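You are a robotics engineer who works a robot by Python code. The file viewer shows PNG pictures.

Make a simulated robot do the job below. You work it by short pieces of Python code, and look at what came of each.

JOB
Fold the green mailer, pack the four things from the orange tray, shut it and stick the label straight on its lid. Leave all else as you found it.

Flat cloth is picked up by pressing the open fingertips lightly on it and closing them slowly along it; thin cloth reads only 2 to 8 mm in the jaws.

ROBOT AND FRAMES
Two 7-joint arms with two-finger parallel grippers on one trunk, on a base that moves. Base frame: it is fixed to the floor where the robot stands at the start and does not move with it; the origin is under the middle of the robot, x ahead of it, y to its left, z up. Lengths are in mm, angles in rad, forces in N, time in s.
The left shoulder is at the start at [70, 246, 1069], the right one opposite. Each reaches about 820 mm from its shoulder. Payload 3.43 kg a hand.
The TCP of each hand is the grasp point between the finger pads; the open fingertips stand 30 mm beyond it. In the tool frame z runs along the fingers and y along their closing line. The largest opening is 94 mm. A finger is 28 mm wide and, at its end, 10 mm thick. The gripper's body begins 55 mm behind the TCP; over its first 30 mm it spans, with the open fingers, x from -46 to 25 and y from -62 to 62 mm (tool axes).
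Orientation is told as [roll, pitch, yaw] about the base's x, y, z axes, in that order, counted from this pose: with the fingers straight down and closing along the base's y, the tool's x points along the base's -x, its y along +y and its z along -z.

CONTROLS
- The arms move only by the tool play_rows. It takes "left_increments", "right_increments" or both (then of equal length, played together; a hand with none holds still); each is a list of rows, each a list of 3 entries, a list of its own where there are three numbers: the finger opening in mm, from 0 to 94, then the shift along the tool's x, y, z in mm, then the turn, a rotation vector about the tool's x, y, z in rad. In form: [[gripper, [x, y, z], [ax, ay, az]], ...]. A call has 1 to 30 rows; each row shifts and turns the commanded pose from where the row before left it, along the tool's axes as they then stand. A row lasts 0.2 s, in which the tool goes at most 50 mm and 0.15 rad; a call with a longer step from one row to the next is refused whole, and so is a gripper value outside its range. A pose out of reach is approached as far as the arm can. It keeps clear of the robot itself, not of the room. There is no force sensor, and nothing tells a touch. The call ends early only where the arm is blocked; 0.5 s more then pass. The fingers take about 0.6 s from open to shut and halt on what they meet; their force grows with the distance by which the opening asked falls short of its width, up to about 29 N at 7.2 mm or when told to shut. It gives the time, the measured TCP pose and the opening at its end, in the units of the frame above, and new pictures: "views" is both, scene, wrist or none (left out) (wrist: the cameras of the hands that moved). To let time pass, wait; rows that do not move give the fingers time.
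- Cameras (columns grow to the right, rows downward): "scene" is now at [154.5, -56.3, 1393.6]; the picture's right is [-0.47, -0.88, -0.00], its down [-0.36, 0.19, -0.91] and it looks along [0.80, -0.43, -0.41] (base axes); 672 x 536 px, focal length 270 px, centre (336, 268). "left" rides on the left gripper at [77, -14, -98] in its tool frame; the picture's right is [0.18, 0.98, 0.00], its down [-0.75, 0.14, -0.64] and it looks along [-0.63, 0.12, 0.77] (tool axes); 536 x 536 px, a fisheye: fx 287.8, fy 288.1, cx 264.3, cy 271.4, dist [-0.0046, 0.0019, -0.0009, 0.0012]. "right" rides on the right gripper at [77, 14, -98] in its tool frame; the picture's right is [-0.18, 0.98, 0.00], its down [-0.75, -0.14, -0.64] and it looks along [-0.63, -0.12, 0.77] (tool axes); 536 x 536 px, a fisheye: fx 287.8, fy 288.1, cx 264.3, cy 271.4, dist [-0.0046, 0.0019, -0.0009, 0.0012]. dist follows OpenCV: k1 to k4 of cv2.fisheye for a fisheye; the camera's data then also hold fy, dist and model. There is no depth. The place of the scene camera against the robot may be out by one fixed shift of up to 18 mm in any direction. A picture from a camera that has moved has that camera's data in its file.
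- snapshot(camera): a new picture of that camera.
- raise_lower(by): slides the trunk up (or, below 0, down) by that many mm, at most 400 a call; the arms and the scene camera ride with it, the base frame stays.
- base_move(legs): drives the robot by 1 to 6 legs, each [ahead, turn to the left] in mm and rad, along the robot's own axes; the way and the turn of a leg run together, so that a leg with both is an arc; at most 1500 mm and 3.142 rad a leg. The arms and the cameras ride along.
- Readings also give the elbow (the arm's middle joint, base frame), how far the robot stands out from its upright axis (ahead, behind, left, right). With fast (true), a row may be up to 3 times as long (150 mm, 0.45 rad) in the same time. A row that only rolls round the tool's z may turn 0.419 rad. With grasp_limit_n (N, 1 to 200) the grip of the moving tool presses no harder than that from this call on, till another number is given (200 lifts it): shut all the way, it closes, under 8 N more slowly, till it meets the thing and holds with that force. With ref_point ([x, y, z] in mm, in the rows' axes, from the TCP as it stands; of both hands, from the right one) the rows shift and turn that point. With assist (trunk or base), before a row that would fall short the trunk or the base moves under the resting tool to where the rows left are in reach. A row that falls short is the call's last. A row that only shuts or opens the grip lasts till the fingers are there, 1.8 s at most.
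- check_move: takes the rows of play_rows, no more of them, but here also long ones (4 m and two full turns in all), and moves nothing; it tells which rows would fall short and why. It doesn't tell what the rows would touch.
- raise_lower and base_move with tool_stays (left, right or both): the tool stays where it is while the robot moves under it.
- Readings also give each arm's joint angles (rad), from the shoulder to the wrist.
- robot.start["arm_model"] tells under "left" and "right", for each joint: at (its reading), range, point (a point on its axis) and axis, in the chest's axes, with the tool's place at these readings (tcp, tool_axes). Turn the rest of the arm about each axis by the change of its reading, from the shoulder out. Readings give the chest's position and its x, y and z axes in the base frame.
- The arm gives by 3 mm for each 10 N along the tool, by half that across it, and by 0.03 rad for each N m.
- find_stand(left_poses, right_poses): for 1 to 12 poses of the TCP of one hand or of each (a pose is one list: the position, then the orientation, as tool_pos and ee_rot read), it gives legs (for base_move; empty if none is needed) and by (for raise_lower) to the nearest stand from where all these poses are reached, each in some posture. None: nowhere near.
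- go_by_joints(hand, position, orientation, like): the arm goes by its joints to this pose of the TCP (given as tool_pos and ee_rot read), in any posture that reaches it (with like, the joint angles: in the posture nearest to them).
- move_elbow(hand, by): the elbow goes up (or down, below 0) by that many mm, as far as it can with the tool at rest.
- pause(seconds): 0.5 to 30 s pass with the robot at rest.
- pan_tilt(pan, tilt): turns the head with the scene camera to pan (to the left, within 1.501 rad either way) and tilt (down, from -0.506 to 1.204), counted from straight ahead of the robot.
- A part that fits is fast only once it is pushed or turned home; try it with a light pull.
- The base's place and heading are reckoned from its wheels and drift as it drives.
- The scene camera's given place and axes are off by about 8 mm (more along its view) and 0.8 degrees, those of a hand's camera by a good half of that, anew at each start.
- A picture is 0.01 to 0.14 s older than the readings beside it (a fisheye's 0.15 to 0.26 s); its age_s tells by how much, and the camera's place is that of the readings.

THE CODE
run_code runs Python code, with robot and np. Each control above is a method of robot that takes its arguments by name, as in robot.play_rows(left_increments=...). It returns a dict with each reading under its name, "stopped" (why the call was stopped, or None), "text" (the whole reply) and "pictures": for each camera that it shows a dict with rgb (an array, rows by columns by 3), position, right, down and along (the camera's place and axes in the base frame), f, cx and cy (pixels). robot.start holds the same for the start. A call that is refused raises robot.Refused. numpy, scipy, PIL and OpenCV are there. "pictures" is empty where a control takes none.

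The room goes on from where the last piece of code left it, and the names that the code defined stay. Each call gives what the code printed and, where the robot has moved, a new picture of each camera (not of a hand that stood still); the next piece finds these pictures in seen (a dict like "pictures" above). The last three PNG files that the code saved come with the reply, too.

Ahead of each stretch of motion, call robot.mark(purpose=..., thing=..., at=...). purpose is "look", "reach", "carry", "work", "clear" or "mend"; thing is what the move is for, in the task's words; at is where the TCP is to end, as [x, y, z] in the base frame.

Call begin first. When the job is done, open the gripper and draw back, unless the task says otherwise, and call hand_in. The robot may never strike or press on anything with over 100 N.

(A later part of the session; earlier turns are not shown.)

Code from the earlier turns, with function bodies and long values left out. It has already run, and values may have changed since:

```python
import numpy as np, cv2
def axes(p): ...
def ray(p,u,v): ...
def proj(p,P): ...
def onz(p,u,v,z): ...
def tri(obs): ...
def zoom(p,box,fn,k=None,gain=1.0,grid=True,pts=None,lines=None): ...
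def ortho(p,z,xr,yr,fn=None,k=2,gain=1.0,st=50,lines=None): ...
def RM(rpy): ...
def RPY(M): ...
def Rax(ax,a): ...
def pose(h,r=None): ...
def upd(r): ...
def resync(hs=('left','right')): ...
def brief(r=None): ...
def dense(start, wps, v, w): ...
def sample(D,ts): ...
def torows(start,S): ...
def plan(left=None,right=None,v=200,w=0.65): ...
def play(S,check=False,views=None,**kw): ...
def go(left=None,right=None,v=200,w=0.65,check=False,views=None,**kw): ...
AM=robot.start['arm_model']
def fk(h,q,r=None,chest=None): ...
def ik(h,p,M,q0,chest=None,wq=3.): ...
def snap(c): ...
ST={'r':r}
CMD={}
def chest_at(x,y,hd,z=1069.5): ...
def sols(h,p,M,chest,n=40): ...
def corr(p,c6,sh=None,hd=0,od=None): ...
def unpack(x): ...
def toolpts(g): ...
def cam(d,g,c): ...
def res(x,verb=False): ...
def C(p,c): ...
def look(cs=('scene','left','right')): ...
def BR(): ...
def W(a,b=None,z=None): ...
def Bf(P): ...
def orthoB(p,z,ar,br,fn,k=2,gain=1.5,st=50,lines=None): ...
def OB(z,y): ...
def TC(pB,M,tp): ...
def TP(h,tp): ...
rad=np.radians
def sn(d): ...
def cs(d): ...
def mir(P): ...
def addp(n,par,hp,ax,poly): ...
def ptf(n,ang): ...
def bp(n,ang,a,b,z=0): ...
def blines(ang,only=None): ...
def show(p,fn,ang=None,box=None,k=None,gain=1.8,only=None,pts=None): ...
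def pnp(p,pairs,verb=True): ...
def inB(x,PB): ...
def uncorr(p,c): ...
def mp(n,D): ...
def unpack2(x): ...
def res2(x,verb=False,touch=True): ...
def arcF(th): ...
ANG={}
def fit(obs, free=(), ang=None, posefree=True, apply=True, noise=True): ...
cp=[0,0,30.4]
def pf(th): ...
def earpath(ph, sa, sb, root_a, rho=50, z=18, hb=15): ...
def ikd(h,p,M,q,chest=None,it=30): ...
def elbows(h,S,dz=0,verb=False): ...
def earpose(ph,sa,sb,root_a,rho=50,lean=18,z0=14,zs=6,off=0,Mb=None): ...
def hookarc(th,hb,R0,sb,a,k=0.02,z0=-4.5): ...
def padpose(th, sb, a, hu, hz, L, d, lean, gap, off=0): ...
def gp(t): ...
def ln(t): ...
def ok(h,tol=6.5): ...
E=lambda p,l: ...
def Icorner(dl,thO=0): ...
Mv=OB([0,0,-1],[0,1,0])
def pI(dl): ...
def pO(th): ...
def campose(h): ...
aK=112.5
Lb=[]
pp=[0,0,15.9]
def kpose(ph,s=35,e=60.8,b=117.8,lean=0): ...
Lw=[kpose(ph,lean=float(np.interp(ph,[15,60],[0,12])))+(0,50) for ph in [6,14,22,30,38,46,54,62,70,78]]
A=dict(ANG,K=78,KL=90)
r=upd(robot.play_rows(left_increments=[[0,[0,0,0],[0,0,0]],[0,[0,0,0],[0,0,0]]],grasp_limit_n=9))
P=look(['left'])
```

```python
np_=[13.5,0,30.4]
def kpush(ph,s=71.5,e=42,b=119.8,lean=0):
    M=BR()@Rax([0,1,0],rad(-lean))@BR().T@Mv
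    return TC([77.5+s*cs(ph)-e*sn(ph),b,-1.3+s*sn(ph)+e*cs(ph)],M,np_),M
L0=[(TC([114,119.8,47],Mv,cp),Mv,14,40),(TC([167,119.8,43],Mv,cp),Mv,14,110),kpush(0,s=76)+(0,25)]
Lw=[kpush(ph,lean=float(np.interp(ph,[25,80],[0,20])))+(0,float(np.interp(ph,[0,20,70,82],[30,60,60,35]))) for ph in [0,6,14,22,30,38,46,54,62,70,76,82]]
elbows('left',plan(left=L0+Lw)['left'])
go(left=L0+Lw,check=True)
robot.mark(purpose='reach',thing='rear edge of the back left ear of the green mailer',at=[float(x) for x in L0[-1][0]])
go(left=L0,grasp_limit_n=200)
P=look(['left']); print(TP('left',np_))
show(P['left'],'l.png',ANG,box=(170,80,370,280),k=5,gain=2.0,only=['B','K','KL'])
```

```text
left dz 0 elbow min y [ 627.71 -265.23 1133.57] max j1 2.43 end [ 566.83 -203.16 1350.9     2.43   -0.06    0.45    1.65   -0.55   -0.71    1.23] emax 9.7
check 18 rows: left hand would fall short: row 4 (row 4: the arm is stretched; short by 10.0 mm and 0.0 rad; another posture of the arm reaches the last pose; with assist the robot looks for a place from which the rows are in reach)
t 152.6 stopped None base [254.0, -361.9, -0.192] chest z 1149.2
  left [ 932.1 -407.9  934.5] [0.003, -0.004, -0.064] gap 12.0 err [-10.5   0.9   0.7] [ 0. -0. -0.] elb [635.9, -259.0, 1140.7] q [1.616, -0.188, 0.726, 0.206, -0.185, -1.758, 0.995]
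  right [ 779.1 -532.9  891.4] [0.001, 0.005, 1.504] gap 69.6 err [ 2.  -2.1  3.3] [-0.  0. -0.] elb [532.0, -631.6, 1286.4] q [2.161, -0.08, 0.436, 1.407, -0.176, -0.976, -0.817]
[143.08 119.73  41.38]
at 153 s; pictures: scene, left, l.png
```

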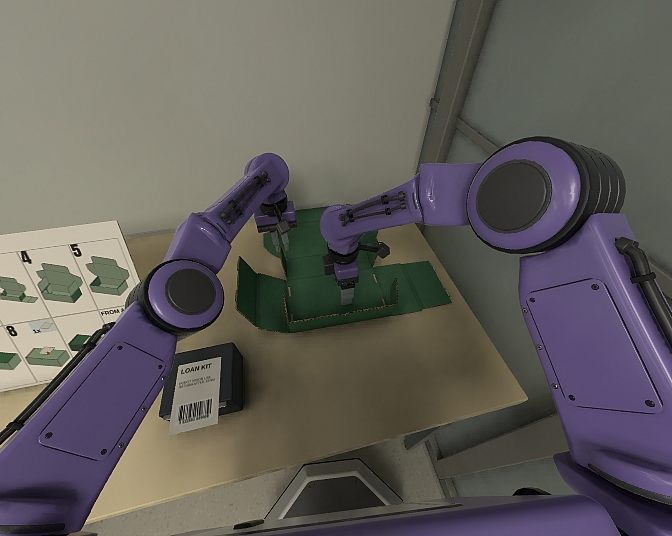

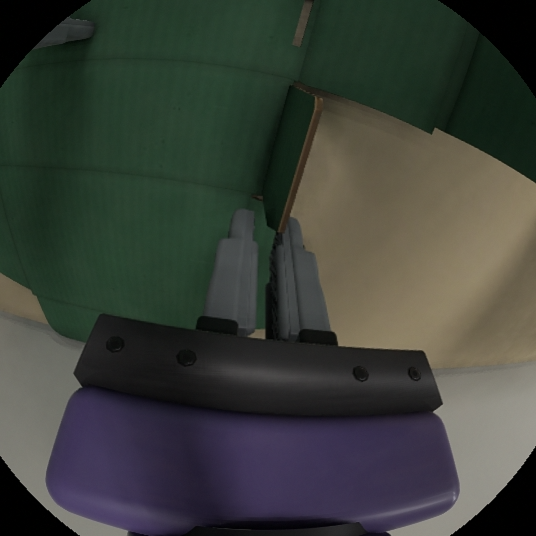

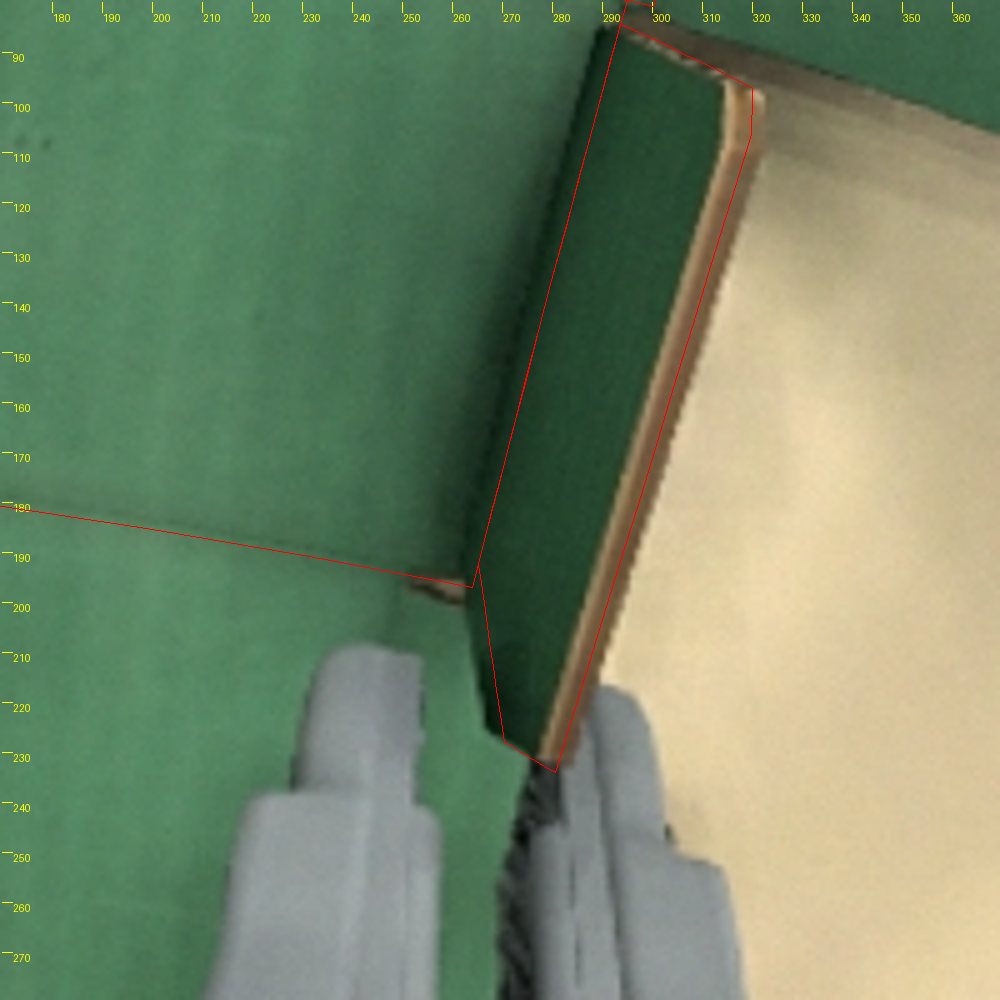

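```python
print(ST['r']['text']); print({k:v for k,v in ST['r'].items() if k not in('text','pictures') and 'tool' not in k and 'joint' not in k})
old=dict(CMD)
print(CMD['left'])
c=robot.check_move(left_increments=[[12,[0,0,0],[0,0,0]]]); print(c['text'])
c=robot.check_move(left_increments=[[12,[-10,0,0],[0,0,0]]]); print(c['text'])
```

```text
t: 152.6
left_tool_pos: [932.1, -407.9, 934.5]
left_ee_rot: [0.003, -0.004, -0.064]
left_finger_gap: 12.0
left_joint angles: [1.616, -0.188, 0.726, 0.206, -0.185, -1.758, 0.995]
left_elbow: [635.9, -259.0, 1140.7]
left hand out of reach, approached as far as the arm can: row 4 (row 4: the arm is stretched; short by 9.0 mm and 0.0 rad)
right_tool_pos: [779.1, -532.9, 891.4]
right_ee_rot: [0.001, 0.005, 1.504]
right_finger_gap: 69.6
right_joint angles: [2.161, -0.08, 0.436, 1.407, -0.176, -0.976, -0.817]
right_elbow: [532.0, -631.6, 1286.4]
left joints allow a turn about the tool's z of: [4.014, -1.92]
trunk travel left (down, up): [-729.0, 111.0]
robot x, y, heading: [254.0, -361.9, -0.192]
stands out: [734.0, 272.0, 310.0, 309.0]
chest position: [253.0, -362.6, 1149.2]
chest axes: [[0.9816, -0.1909, 0.0014], [0.1909, 0.9816, 0.0], [-0.0014, 0.0002, 1.0]]
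head pan, tilt: [-0.099, 0.852]
{'stopped': None, 't': 152.6, 'left_ee_rot': [0.003, -0.004, -0.064], 'left_finger_gap': 12.0, 'left_elbow': [635.9, -259.0, 1140.7], 'left hand out of reach, approached as far as the arm can': 'row 4 (row 4: the arm is stretched; short by 9.0 mm and 0.0 rad)', 'right_ee_rot': [0.001, 0.005, 1.504], 'right_finger_gap': 69.6, 'right_elbow': [532.0, -631.6, 1286.4], 'trunk travel left (down, up)': [-729.0, 111.0], 'robot x, y, heading': [254.0, -361.9, -0.192], 'stands out': [734.0, 272.0, 310.0, 309.0], 'chest position': [253.0, -362.6, 1149.2], 'chest axes': [[0.9816, -0.1909, 0.0014], [0.1909, 0.9816, 0.0], [-0.0014, 0.0002, 1.0]], 'head pan, tilt': [-0.099, 0.852]}
[array([ 942.6 , -408.76,  933.77]), array([[-1.  ,  0.06,  0.  ],
       [ 0.06,  1.  ,  0.  ],
       [ 0.  ,  0.  , -1.  ]]), 0.0]
every row is in reach
left hand would fall short: row 1 (row 1: the arm is stretched; short by 10.0 mm and 0.0 rad; no clear posture reaches the last pose from here; it does with the base 100.0 mm ahead and 0.0 to the left; it does with the tool turned by [-0.035, -0.524, 0.0] rad about the base axes; with assist the robot looks for a place from which the rows are in reach)
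at 153 s; pictures: scene
```

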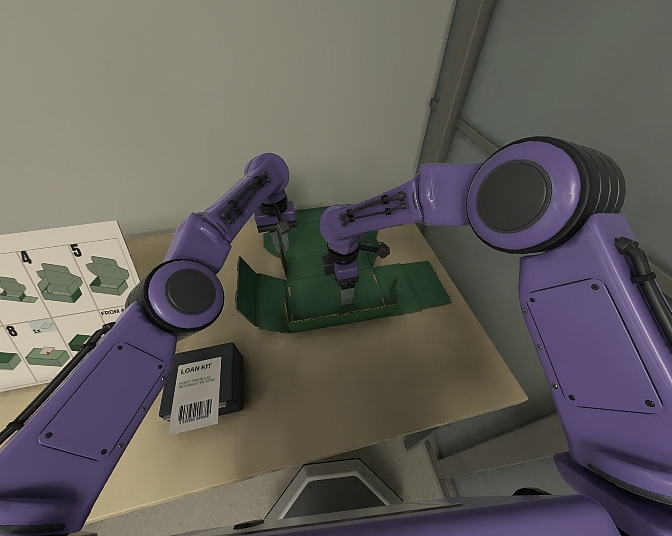

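```python
resync(['left']); CMD['left'][2]=12
_play=play
def play(S,check=False,views=None,**kw):
    r=_play(S,check,views,**kw)
    if not check and 'out of reach' in r['text']:
        print('SHORT',[l for l in r['text'].split('\n') if 'out of reach' in l]); resync(list(S)); ST['r']['stopped']='short'
    return r
def reach(**kw):
    c=go(check=True,**kw); return c['text'].startswith('every row is in reach')
L0=[kpush(0,s=70,e=42,lean=9)+(13,30),kpush(0,s=78,e=42,lean=18)+(13,30),kpush(0,s=78,e=42,lean=18)+(0,)]
def ks(ph): 
    d=19-4-ph
    return 71.5+(7*np.tan(rad(d)) if d>0 else 0)
Lw=[kpush(ph,s=ks(ph),lean=float(np.interp(ph,[0,60],[18,20])))+(0,float(np.interp(ph,[0,20,70,82],[30,60,60,35]))) for ph in [0,6,14,22,30,38,46,54,62,70,76,82]]
elbows('left',plan(left=L0+Lw)['left'])
if reach(left=L0+Lw):
    robot.mark(purpose='reach',thing='rear edge of the back left ear of the green mailer',at=[float(x) for x in L0[-1][0]])
    go(left=L0,w=0.45)
P=look(['left']); print(TP('left',np_))
show(P['left'],'l.png',ANG,box=(170,80,370,280),k=5,gain=2.0,only=['B','K','KL'])
```

```text
left dz 0 elbow min y [ 631.15 -259.43 1140.6 ] max j1 2.4 end [ 575.97 -189.32 1346.01    2.4    -0.      0.5     1.65   -0.65   -0.76    1.31] emax 0.2
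check 16 rows: every row is in reach
t 154.2 stopped None base [254.0, -361.9, -0.192] chest z 1149.2
  left [ 935.  -408.2  937.2] [-0.013, -0.313, -0.058] gap 0.1 err [ 0.4 -0.2  0.8] [-0.  0.  0.] elb [634.5, -210.7, 1243.3] q [1.995, -0.031, 0.536, 1.009, -0.499, -1.005, 1.054]
  right [ 779.1 -532.9  891.4] [0.001, 0.005, 1.504] gap 69.6 err [ 2.  -2.1  3.3] [-0.  0. -0.] elb [532.0, -631.6, 1286.4] q [2.161, -0.08, 0.436, 1.407, -0.176, -0.976, -0.817]
[155.91 119.57  41.46]
at 154 s; pictures: scene, left, l.png
```

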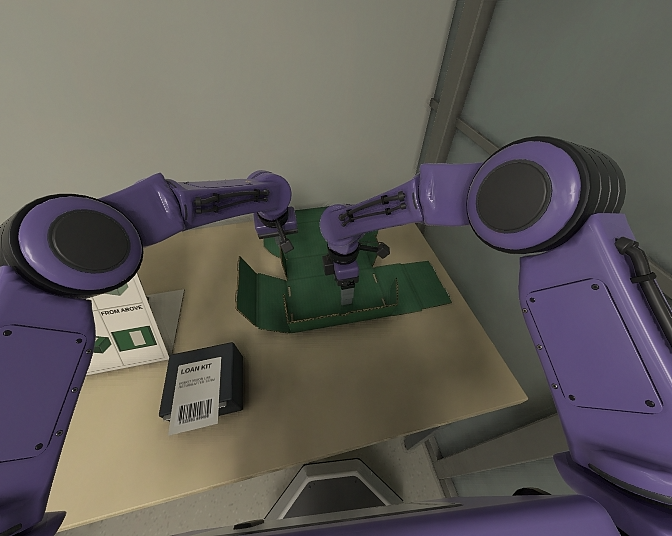

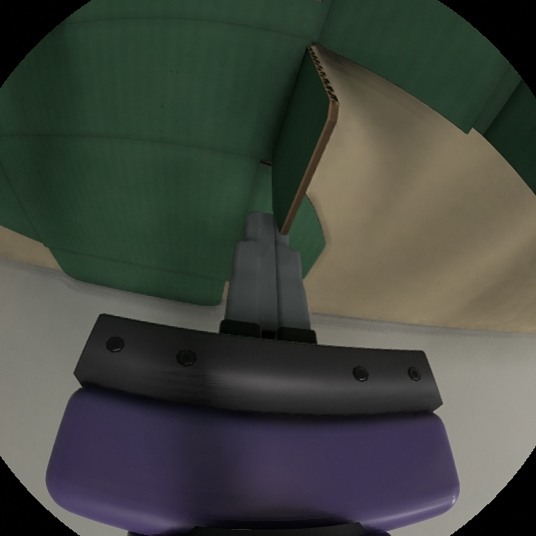

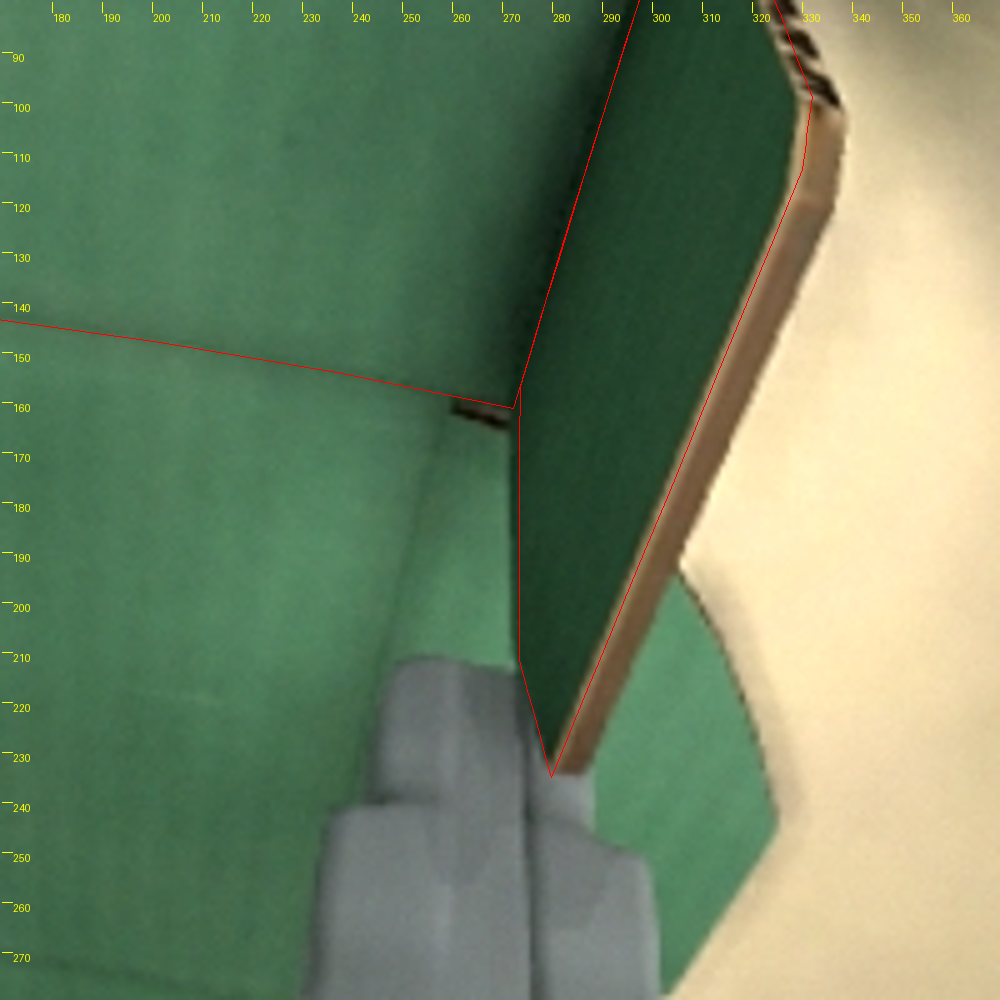

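```python
Lw=[kpush(ph,s=ks(ph),b=float(np.interp(ph,[15,70],[120.3,118.5])),lean=float(np.interp(ph,[0,60],[18,20])))+(0,float(np.interp(ph,[0,20,70,82],[30,60,60,35]))) for ph in [0,6,14,22,30,38,46,54,62,70,76,82]]
robot.mark(purpose='work',thing='back wall of the green mailer',at=[float(x) for x in Lw[-1][0]])
go(left=Lw)
P=look(); print(TP('left',np_))
A=dict(ANG,K=82,KL=90)
show(P['left'],'l.png',A,k=2,gain=1.8,only=['B','K','KL','FL','OL','T'])
show(P['right'],'r.png',A,k=2,gain=2.0,only=['B','K','KR','FR','OR','T'])
show(P['scene'],'s.png',A,box=(210,130,470,350),k=5,gain=1.5)
```

```text
t 157.5 stopped None base [254.0, -361.9, -0.192] chest z 1148.7
  left [ 823.6 -400.2  980.7] [-0.02, -0.356, -0.06] gap 0.1 err [-0.6 -2.   9.5] [-0.01 -0.01 -0.  ] elb [570.5, -195.2, 1351.7] q [2.426, -0.023, 0.49, 1.648, -0.595, -0.749, 1.269]
  right [ 779.  -532.8  892.1] [0.0, 0.004, 1.509] gap 69.3 err [ 1.9 -2.   4. ] [-0.  0.  0.] elb [532.7, -629.2, 1287.0] q [2.157, -0.08, 0.436, 1.403, -0.176, -0.977, -0.82]
[ 45.69 116.28  84.84]
at 157 s; pictures: scene, left, l.png, r.png, s.png
```

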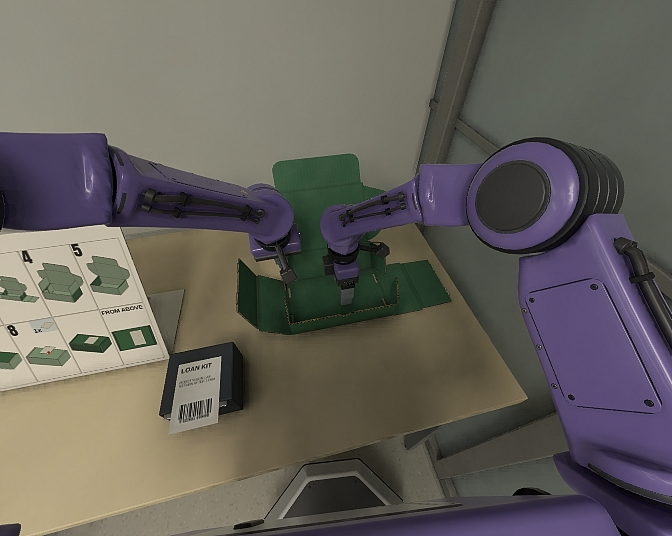

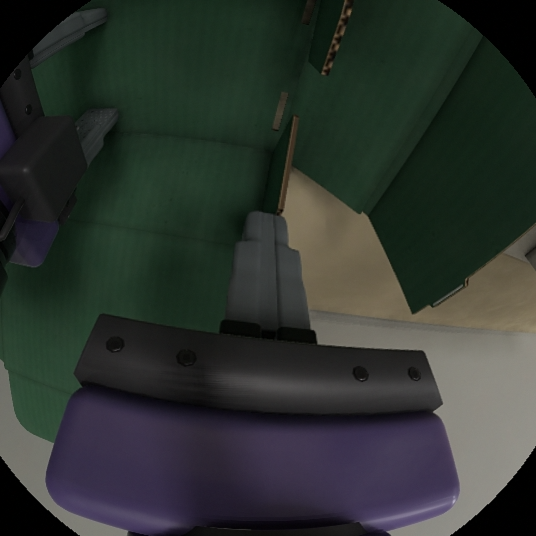

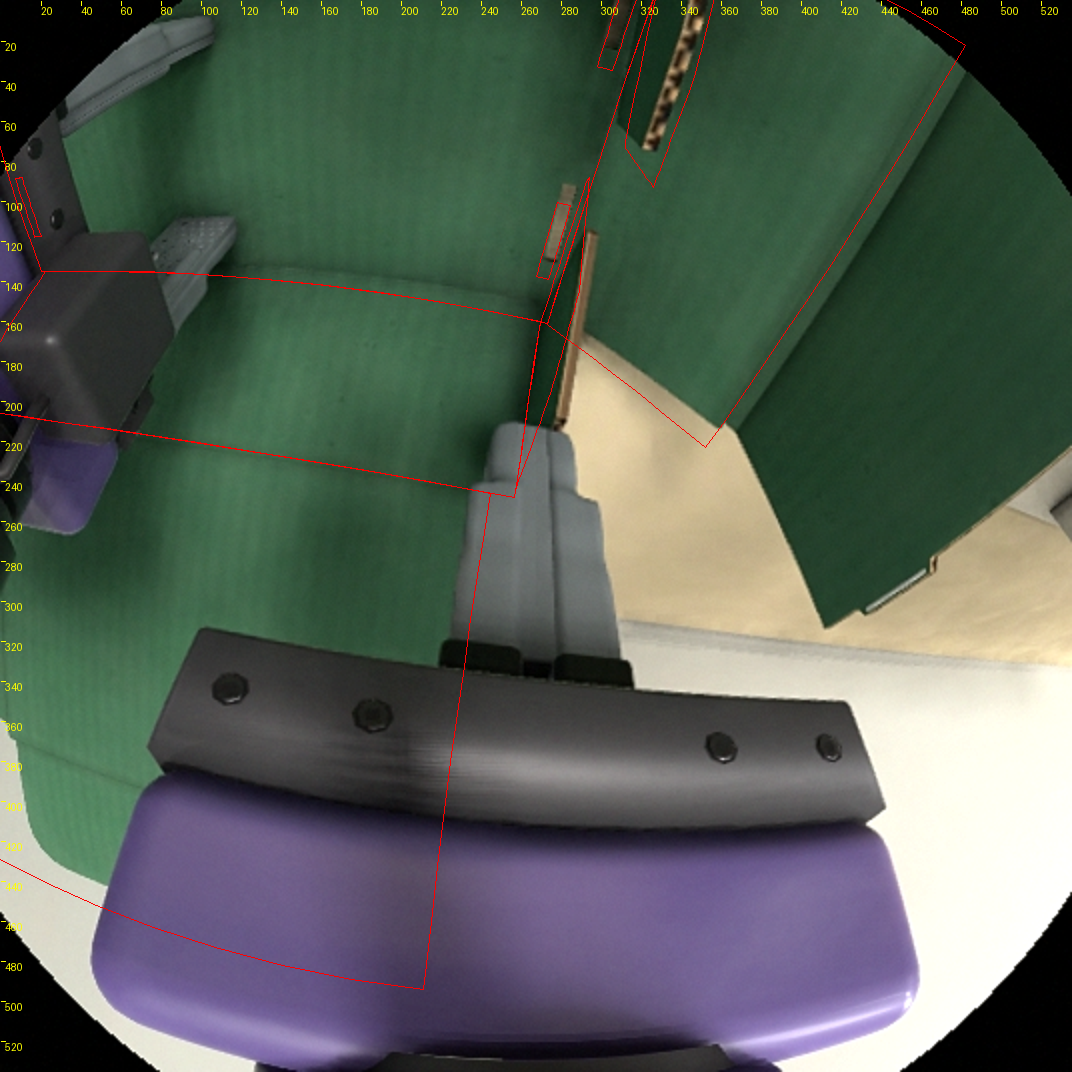

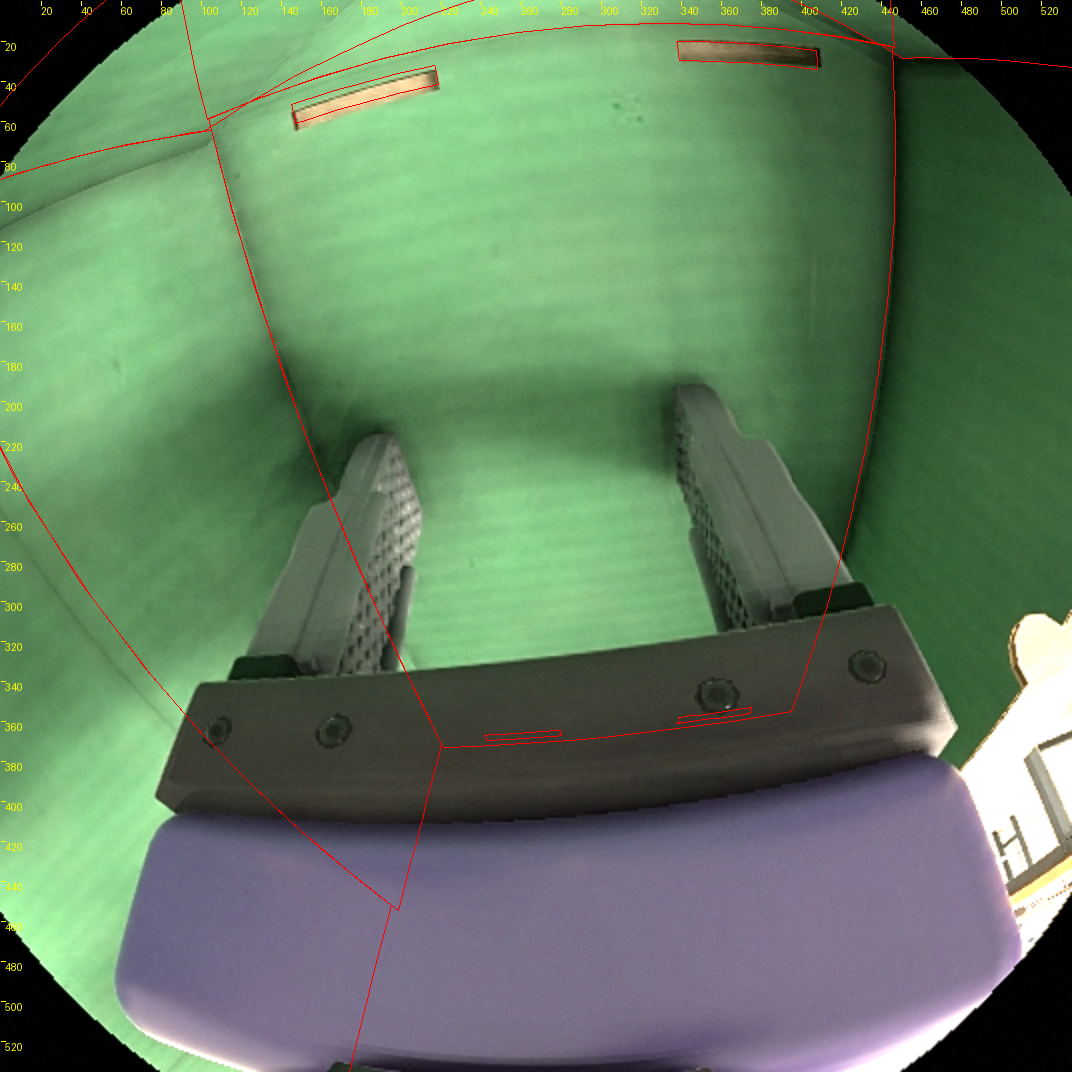

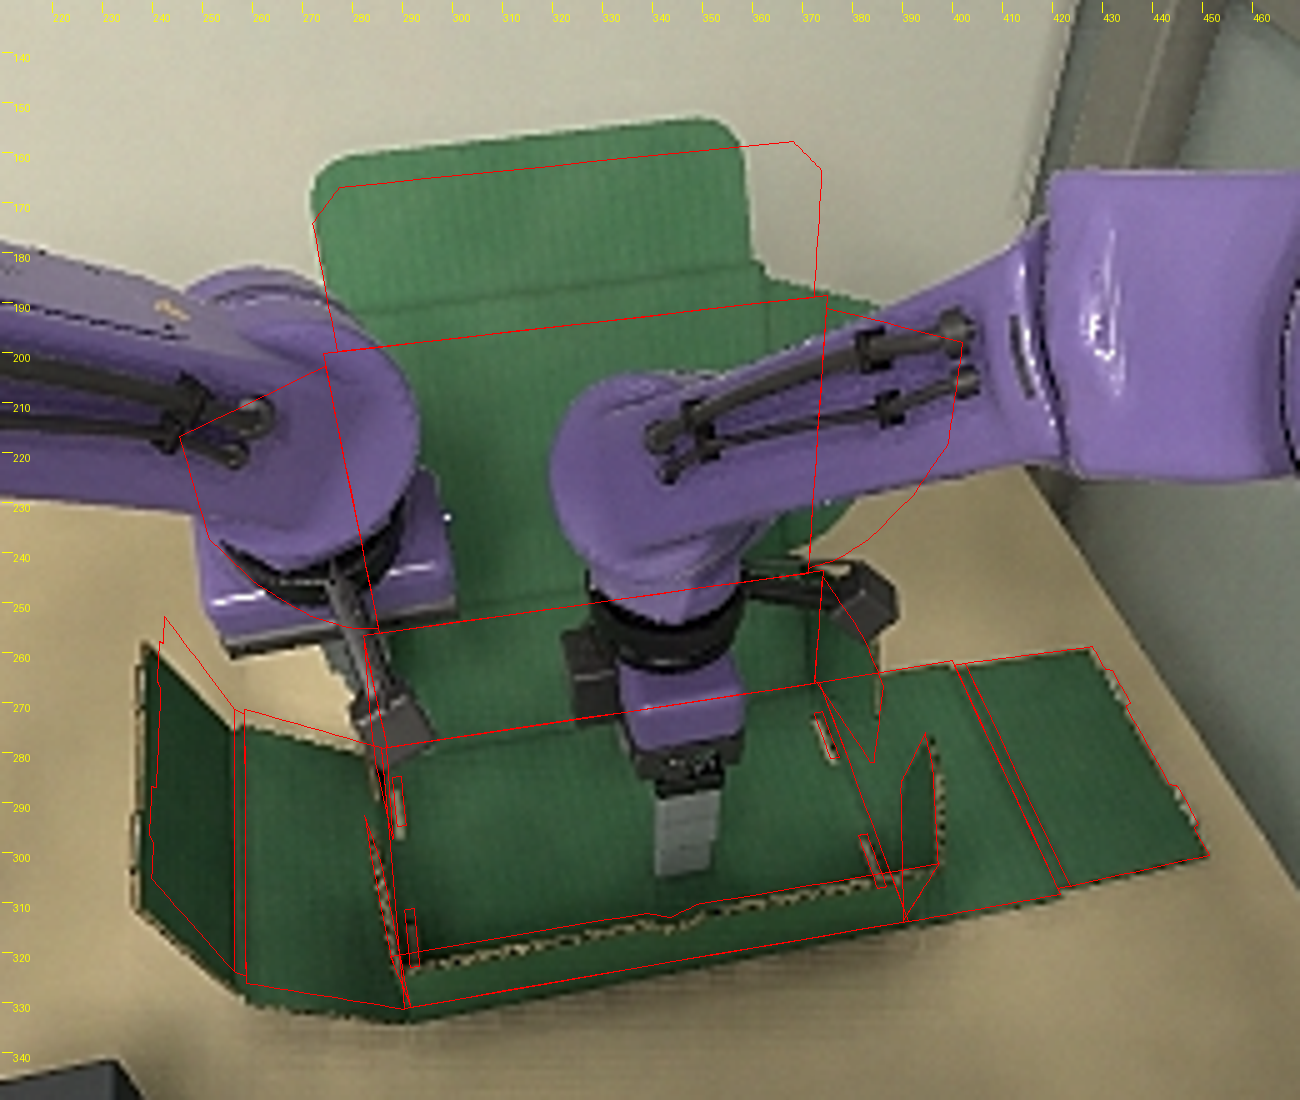

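```python
show(P['left'],'l.png',None,box=(220,50,380,250),k=6,gain=2.0)
show(P['scene'],'s.png',None,box=(340,220,420,320),k=10,gain=1.8)
print(AM['left']['range']); print(ST['r']['text'])
```

```text
[[-1.15192, 2.96706], [-0.40143, 2.56563], [-2.56563, 2.56563], [0.03491, 2.51327], [-2.86234, 2.86234], [-2.86234, 2.86234], [-3.00197, 3.00197]]
t: 157.5
left_tool_pos: [823.6, -400.2, 980.7]
left_ee_rot: [-0.02, -0.356, -0.06]
left_finger_gap: 0.1
left_joint angles: [2.426, -0.023, 0.49, 1.648, -0.595, -0.749, 1.269]
left_elbow: [570.5, -195.2, 1351.7]
right_tool_pos: [779.0, -532.8, 892.1]
right_ee_rot: [0.0, 0.004, 1.509]
right_finger_gap: 69.3
right_joint angles: [2.157, -0.08, 0.436, 1.403, -0.176, -0.977, -0.82]
right_elbow: [532.7, -629.2, 1287.0]
left joints allow a turn about the tool's z of: [4.538, -0.873]
trunk travel left (down, up): [-729.0, 111.0]
robot x, y, heading: [254.0, -361.9, -0.192]
stands out: [606.0, 272.0, 309.0, 309.0]
chest position: [251.7, -362.3, 1148.7]
chest axes: [[0.9816, -0.1909, 0.003], [0.1909, 0.9816, 0.0002], [-0.003, 0.0004, 1.0]]
head pan, tilt: [-0.099, 0.852]
at 157 s; pictures: l.png, s.png
```

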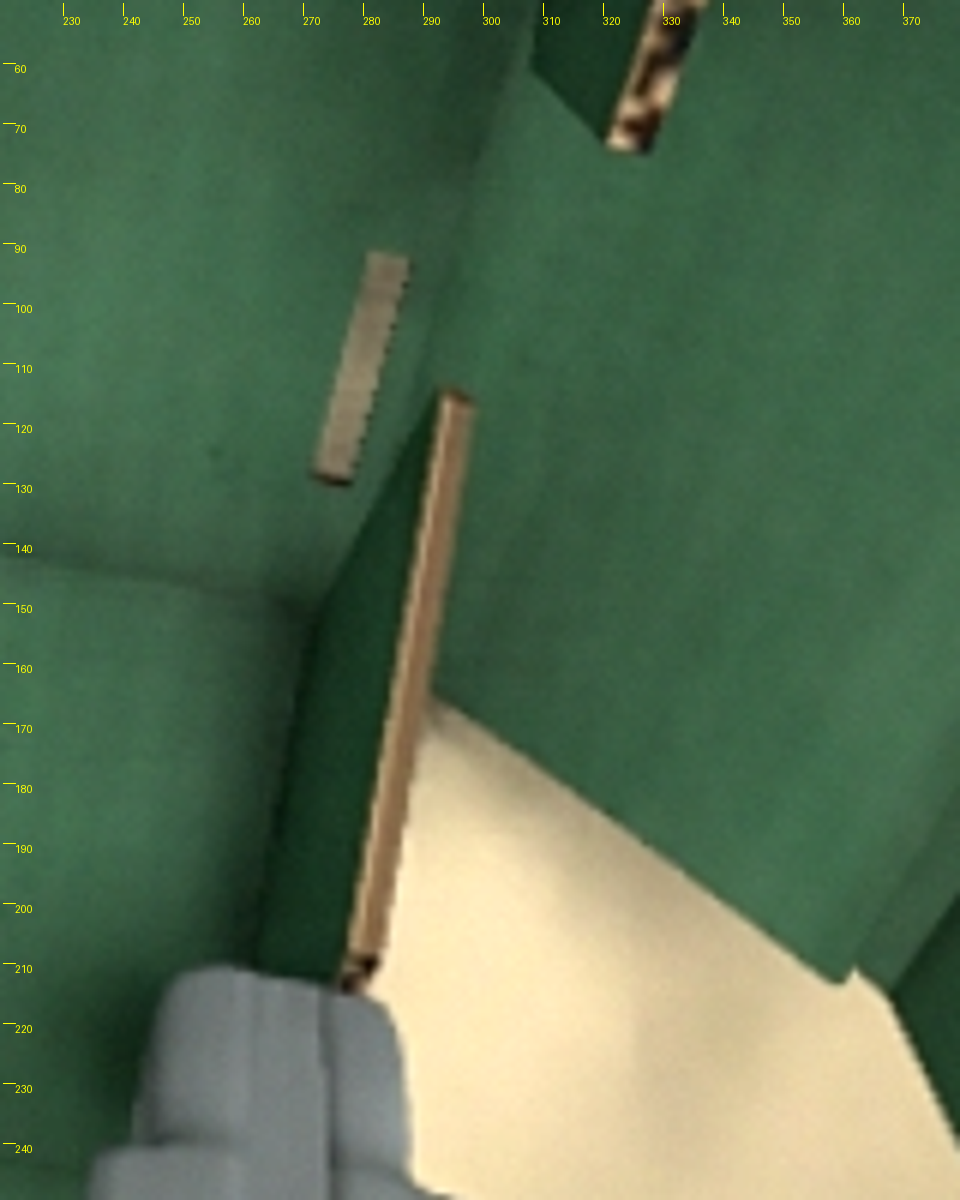

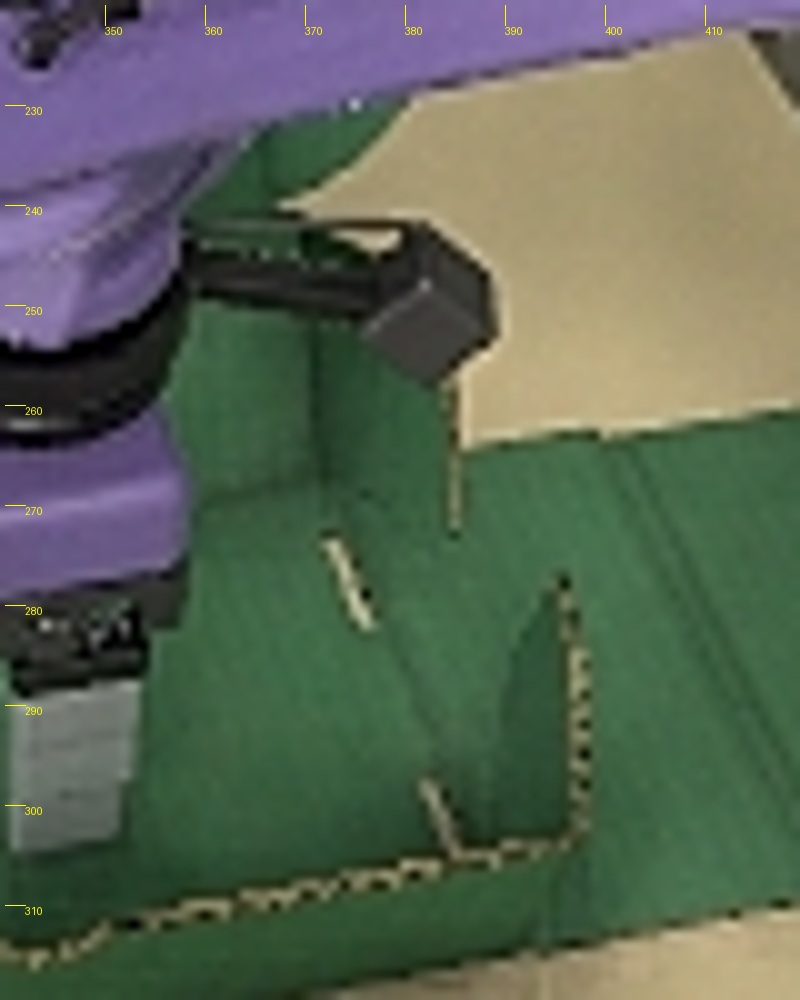

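```python
ANG.update(K=65,KL=87)
fit([(P['left'],[('B',41,114.7,279,110.5),('KL',136.7,192.3,280,209,-1.3),('KL',81,190,295.5,115,-1.3),('FL',-136.7,192.3,324,74.5,-1.3),('OL',78.5,199.7,360,212)]),
     (P['right'],[('B',41,-114.7,182,49.5),('B',-41,-114.7,373.5,25.5)]),
     (P['scene'],[('B',41,-114.7,374.3,277.7),('KR',81,-190,385,272.5,-1.3),('FR',-136.7,-192.3,395.8,277,-1.3),('K',156,-119,371,241.5),('K',156,0,326,248.5)][:4])],free=['K','KL','F','OL','KR'])
def se(p,ph): 
    da=p[0]-77.5; z=p[2]+1.3; return np.array([da*cs(ph)+z*sn(ph),-da*sn(ph)+z*cs(ph)])
for tp in(np_,cp,[-13.5,0,30.4]): print(TP('left',tp),se(TP('left',tp),ANG['K']))
print('corner1',bp('KL',ANG,148.2,167.3),'corner2',bp('KL',ANG,136,191.2))
show(P['left'],'l.png',ANG,box=(220,50,380,250),k=6,gain=2.0)
show(P['scene'],'s.png',ANG,box=(210,130,470,350),k=5,gain=1.5)
```

```text
rms 0.9 shift B [-4.55 -1.47  0.  ] yaw deg 2.07 {'K': 57.8, 'KL': 87.8, 'F': 79.7, 'OL': 35.7, 'KR': 81.4} cam [ 0.82 -1.16 -1.75  0.65  1.3  -0.25 -1.48 -0.15 -1.24]
[ 54.46 115.86  84.84] [60.63 65.38]
[ 67.11 115.9   89.55] [71.35 57.18]
[ 79.77 115.95  94.25] [82.07 48.98]
corner1 [ 73.79 120.23  85.83] corner2 [ 47.08 121.14  88.23]
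at 157 s; pictures: l.png, s.png
```

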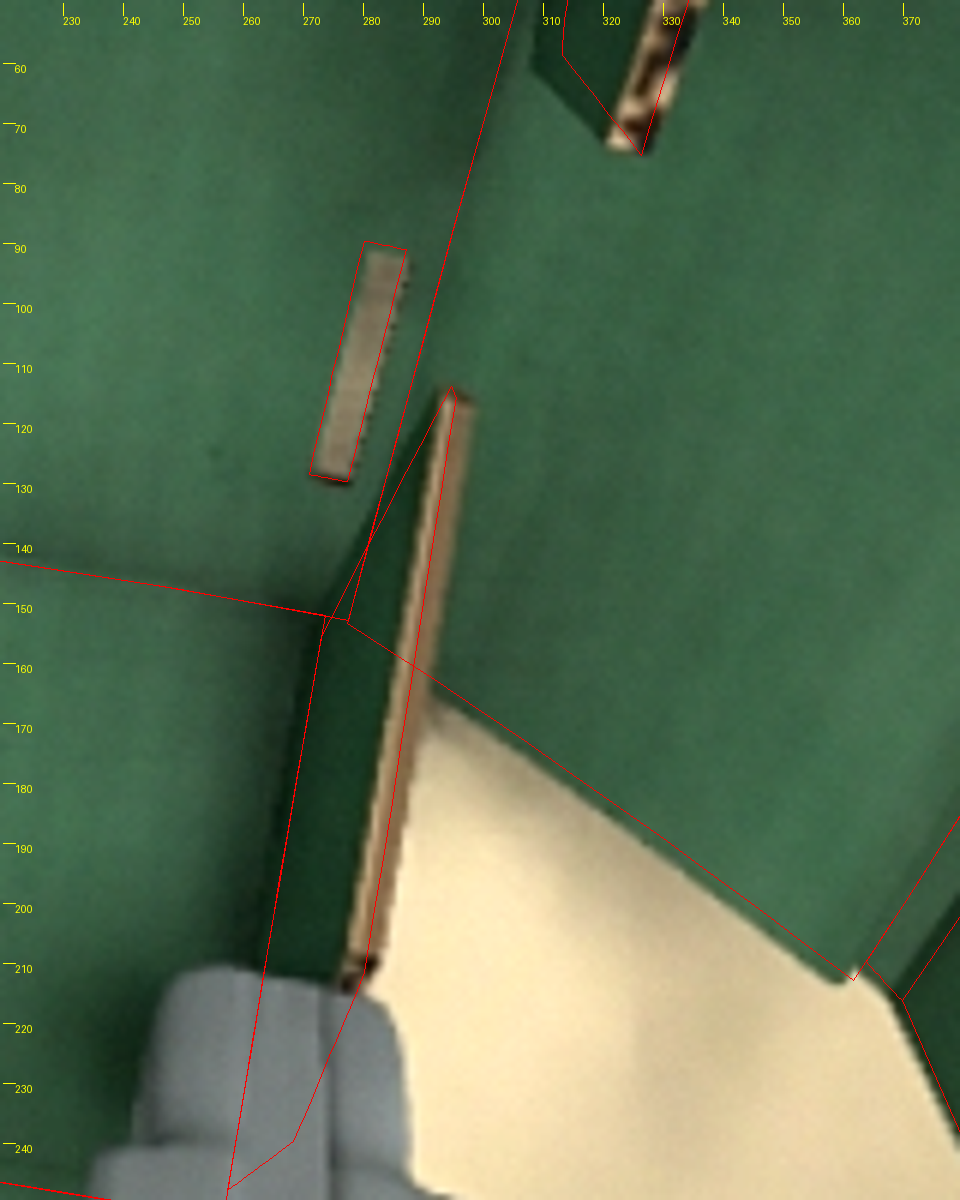

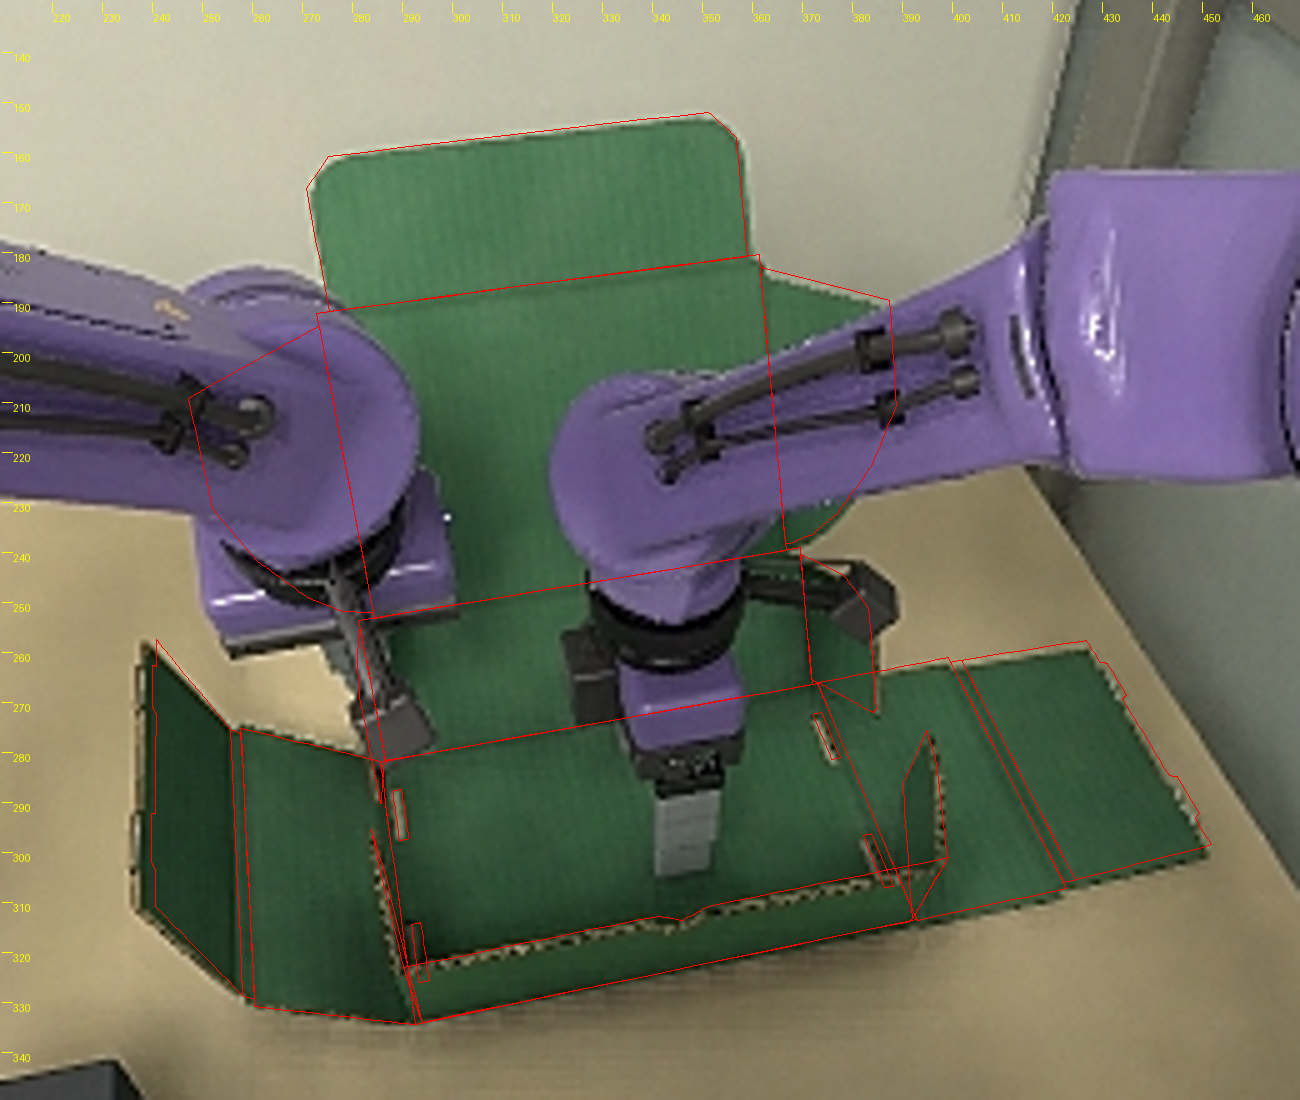

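```python
def kp2(ph,pre,b=117.8,lean=21):
    p,M=kpush(ph,s=60.6,e=65.4,b=b,lean=lean); return p-[0,0,pre],M
print(Bf(CMD['left'][0]+CMD['left'][1]@np_))
Lw=[kp2(ph,pre)+(0,25) for ph,pre in [(60,6),(65,5),(71,4.3),(77,3.6),(83,3.2)]]
if reach(left=Lw):
    robot.mark(purpose='work',thing='back wall of the green mailer',at=[float(x) for x in Lw[-1][0]])
    go(left=Lw)
P=look(); print(TP('left',np_))
A=dict(ANG,K=83)
show(P['left'],'l.png',A,box=(200,20,400,260),k=5,gain=1.8)
show(P['right'],'r.png',A,box=(0,0,536,260),k=2,gain=1.5,only=['B','K','KR','FR','OR','T'])
show(P['scene'],'s.png',A,box=(210,130,470,350),k=5,gain=1.5)
```

```text
[ 54.7  118.07  75.35]
check 9 rows: every row is in reach
t 159.7 stopped None base [254.0, -361.9, -0.192] chest z 1150.5
  left [ 789.3 -396.4  963.6] [-0.003, -0.368, -0.064] gap 0.1 err [0.4 0.2 4.1] [-0. -0. -0.] elb [552.9, -206.6, 1365.1] q [2.498, -0.084, 0.476, 1.794, -0.661, -0.641, 1.367]
  right [ 779.  -532.7  892.1] [0.0, 0.004, 1.509] gap 69.3 err [ 1.9 -1.9  4. ] [-0.  0.  0.] elb [532.2, -628.0, 1288.7] q [2.161, -0.08, 0.438, 1.41, -0.178, -0.976, -0.819]
[ 20.39 117.99  67.71]
at 160 s; pictures: scene, left, l.png, r.png, s.png
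```

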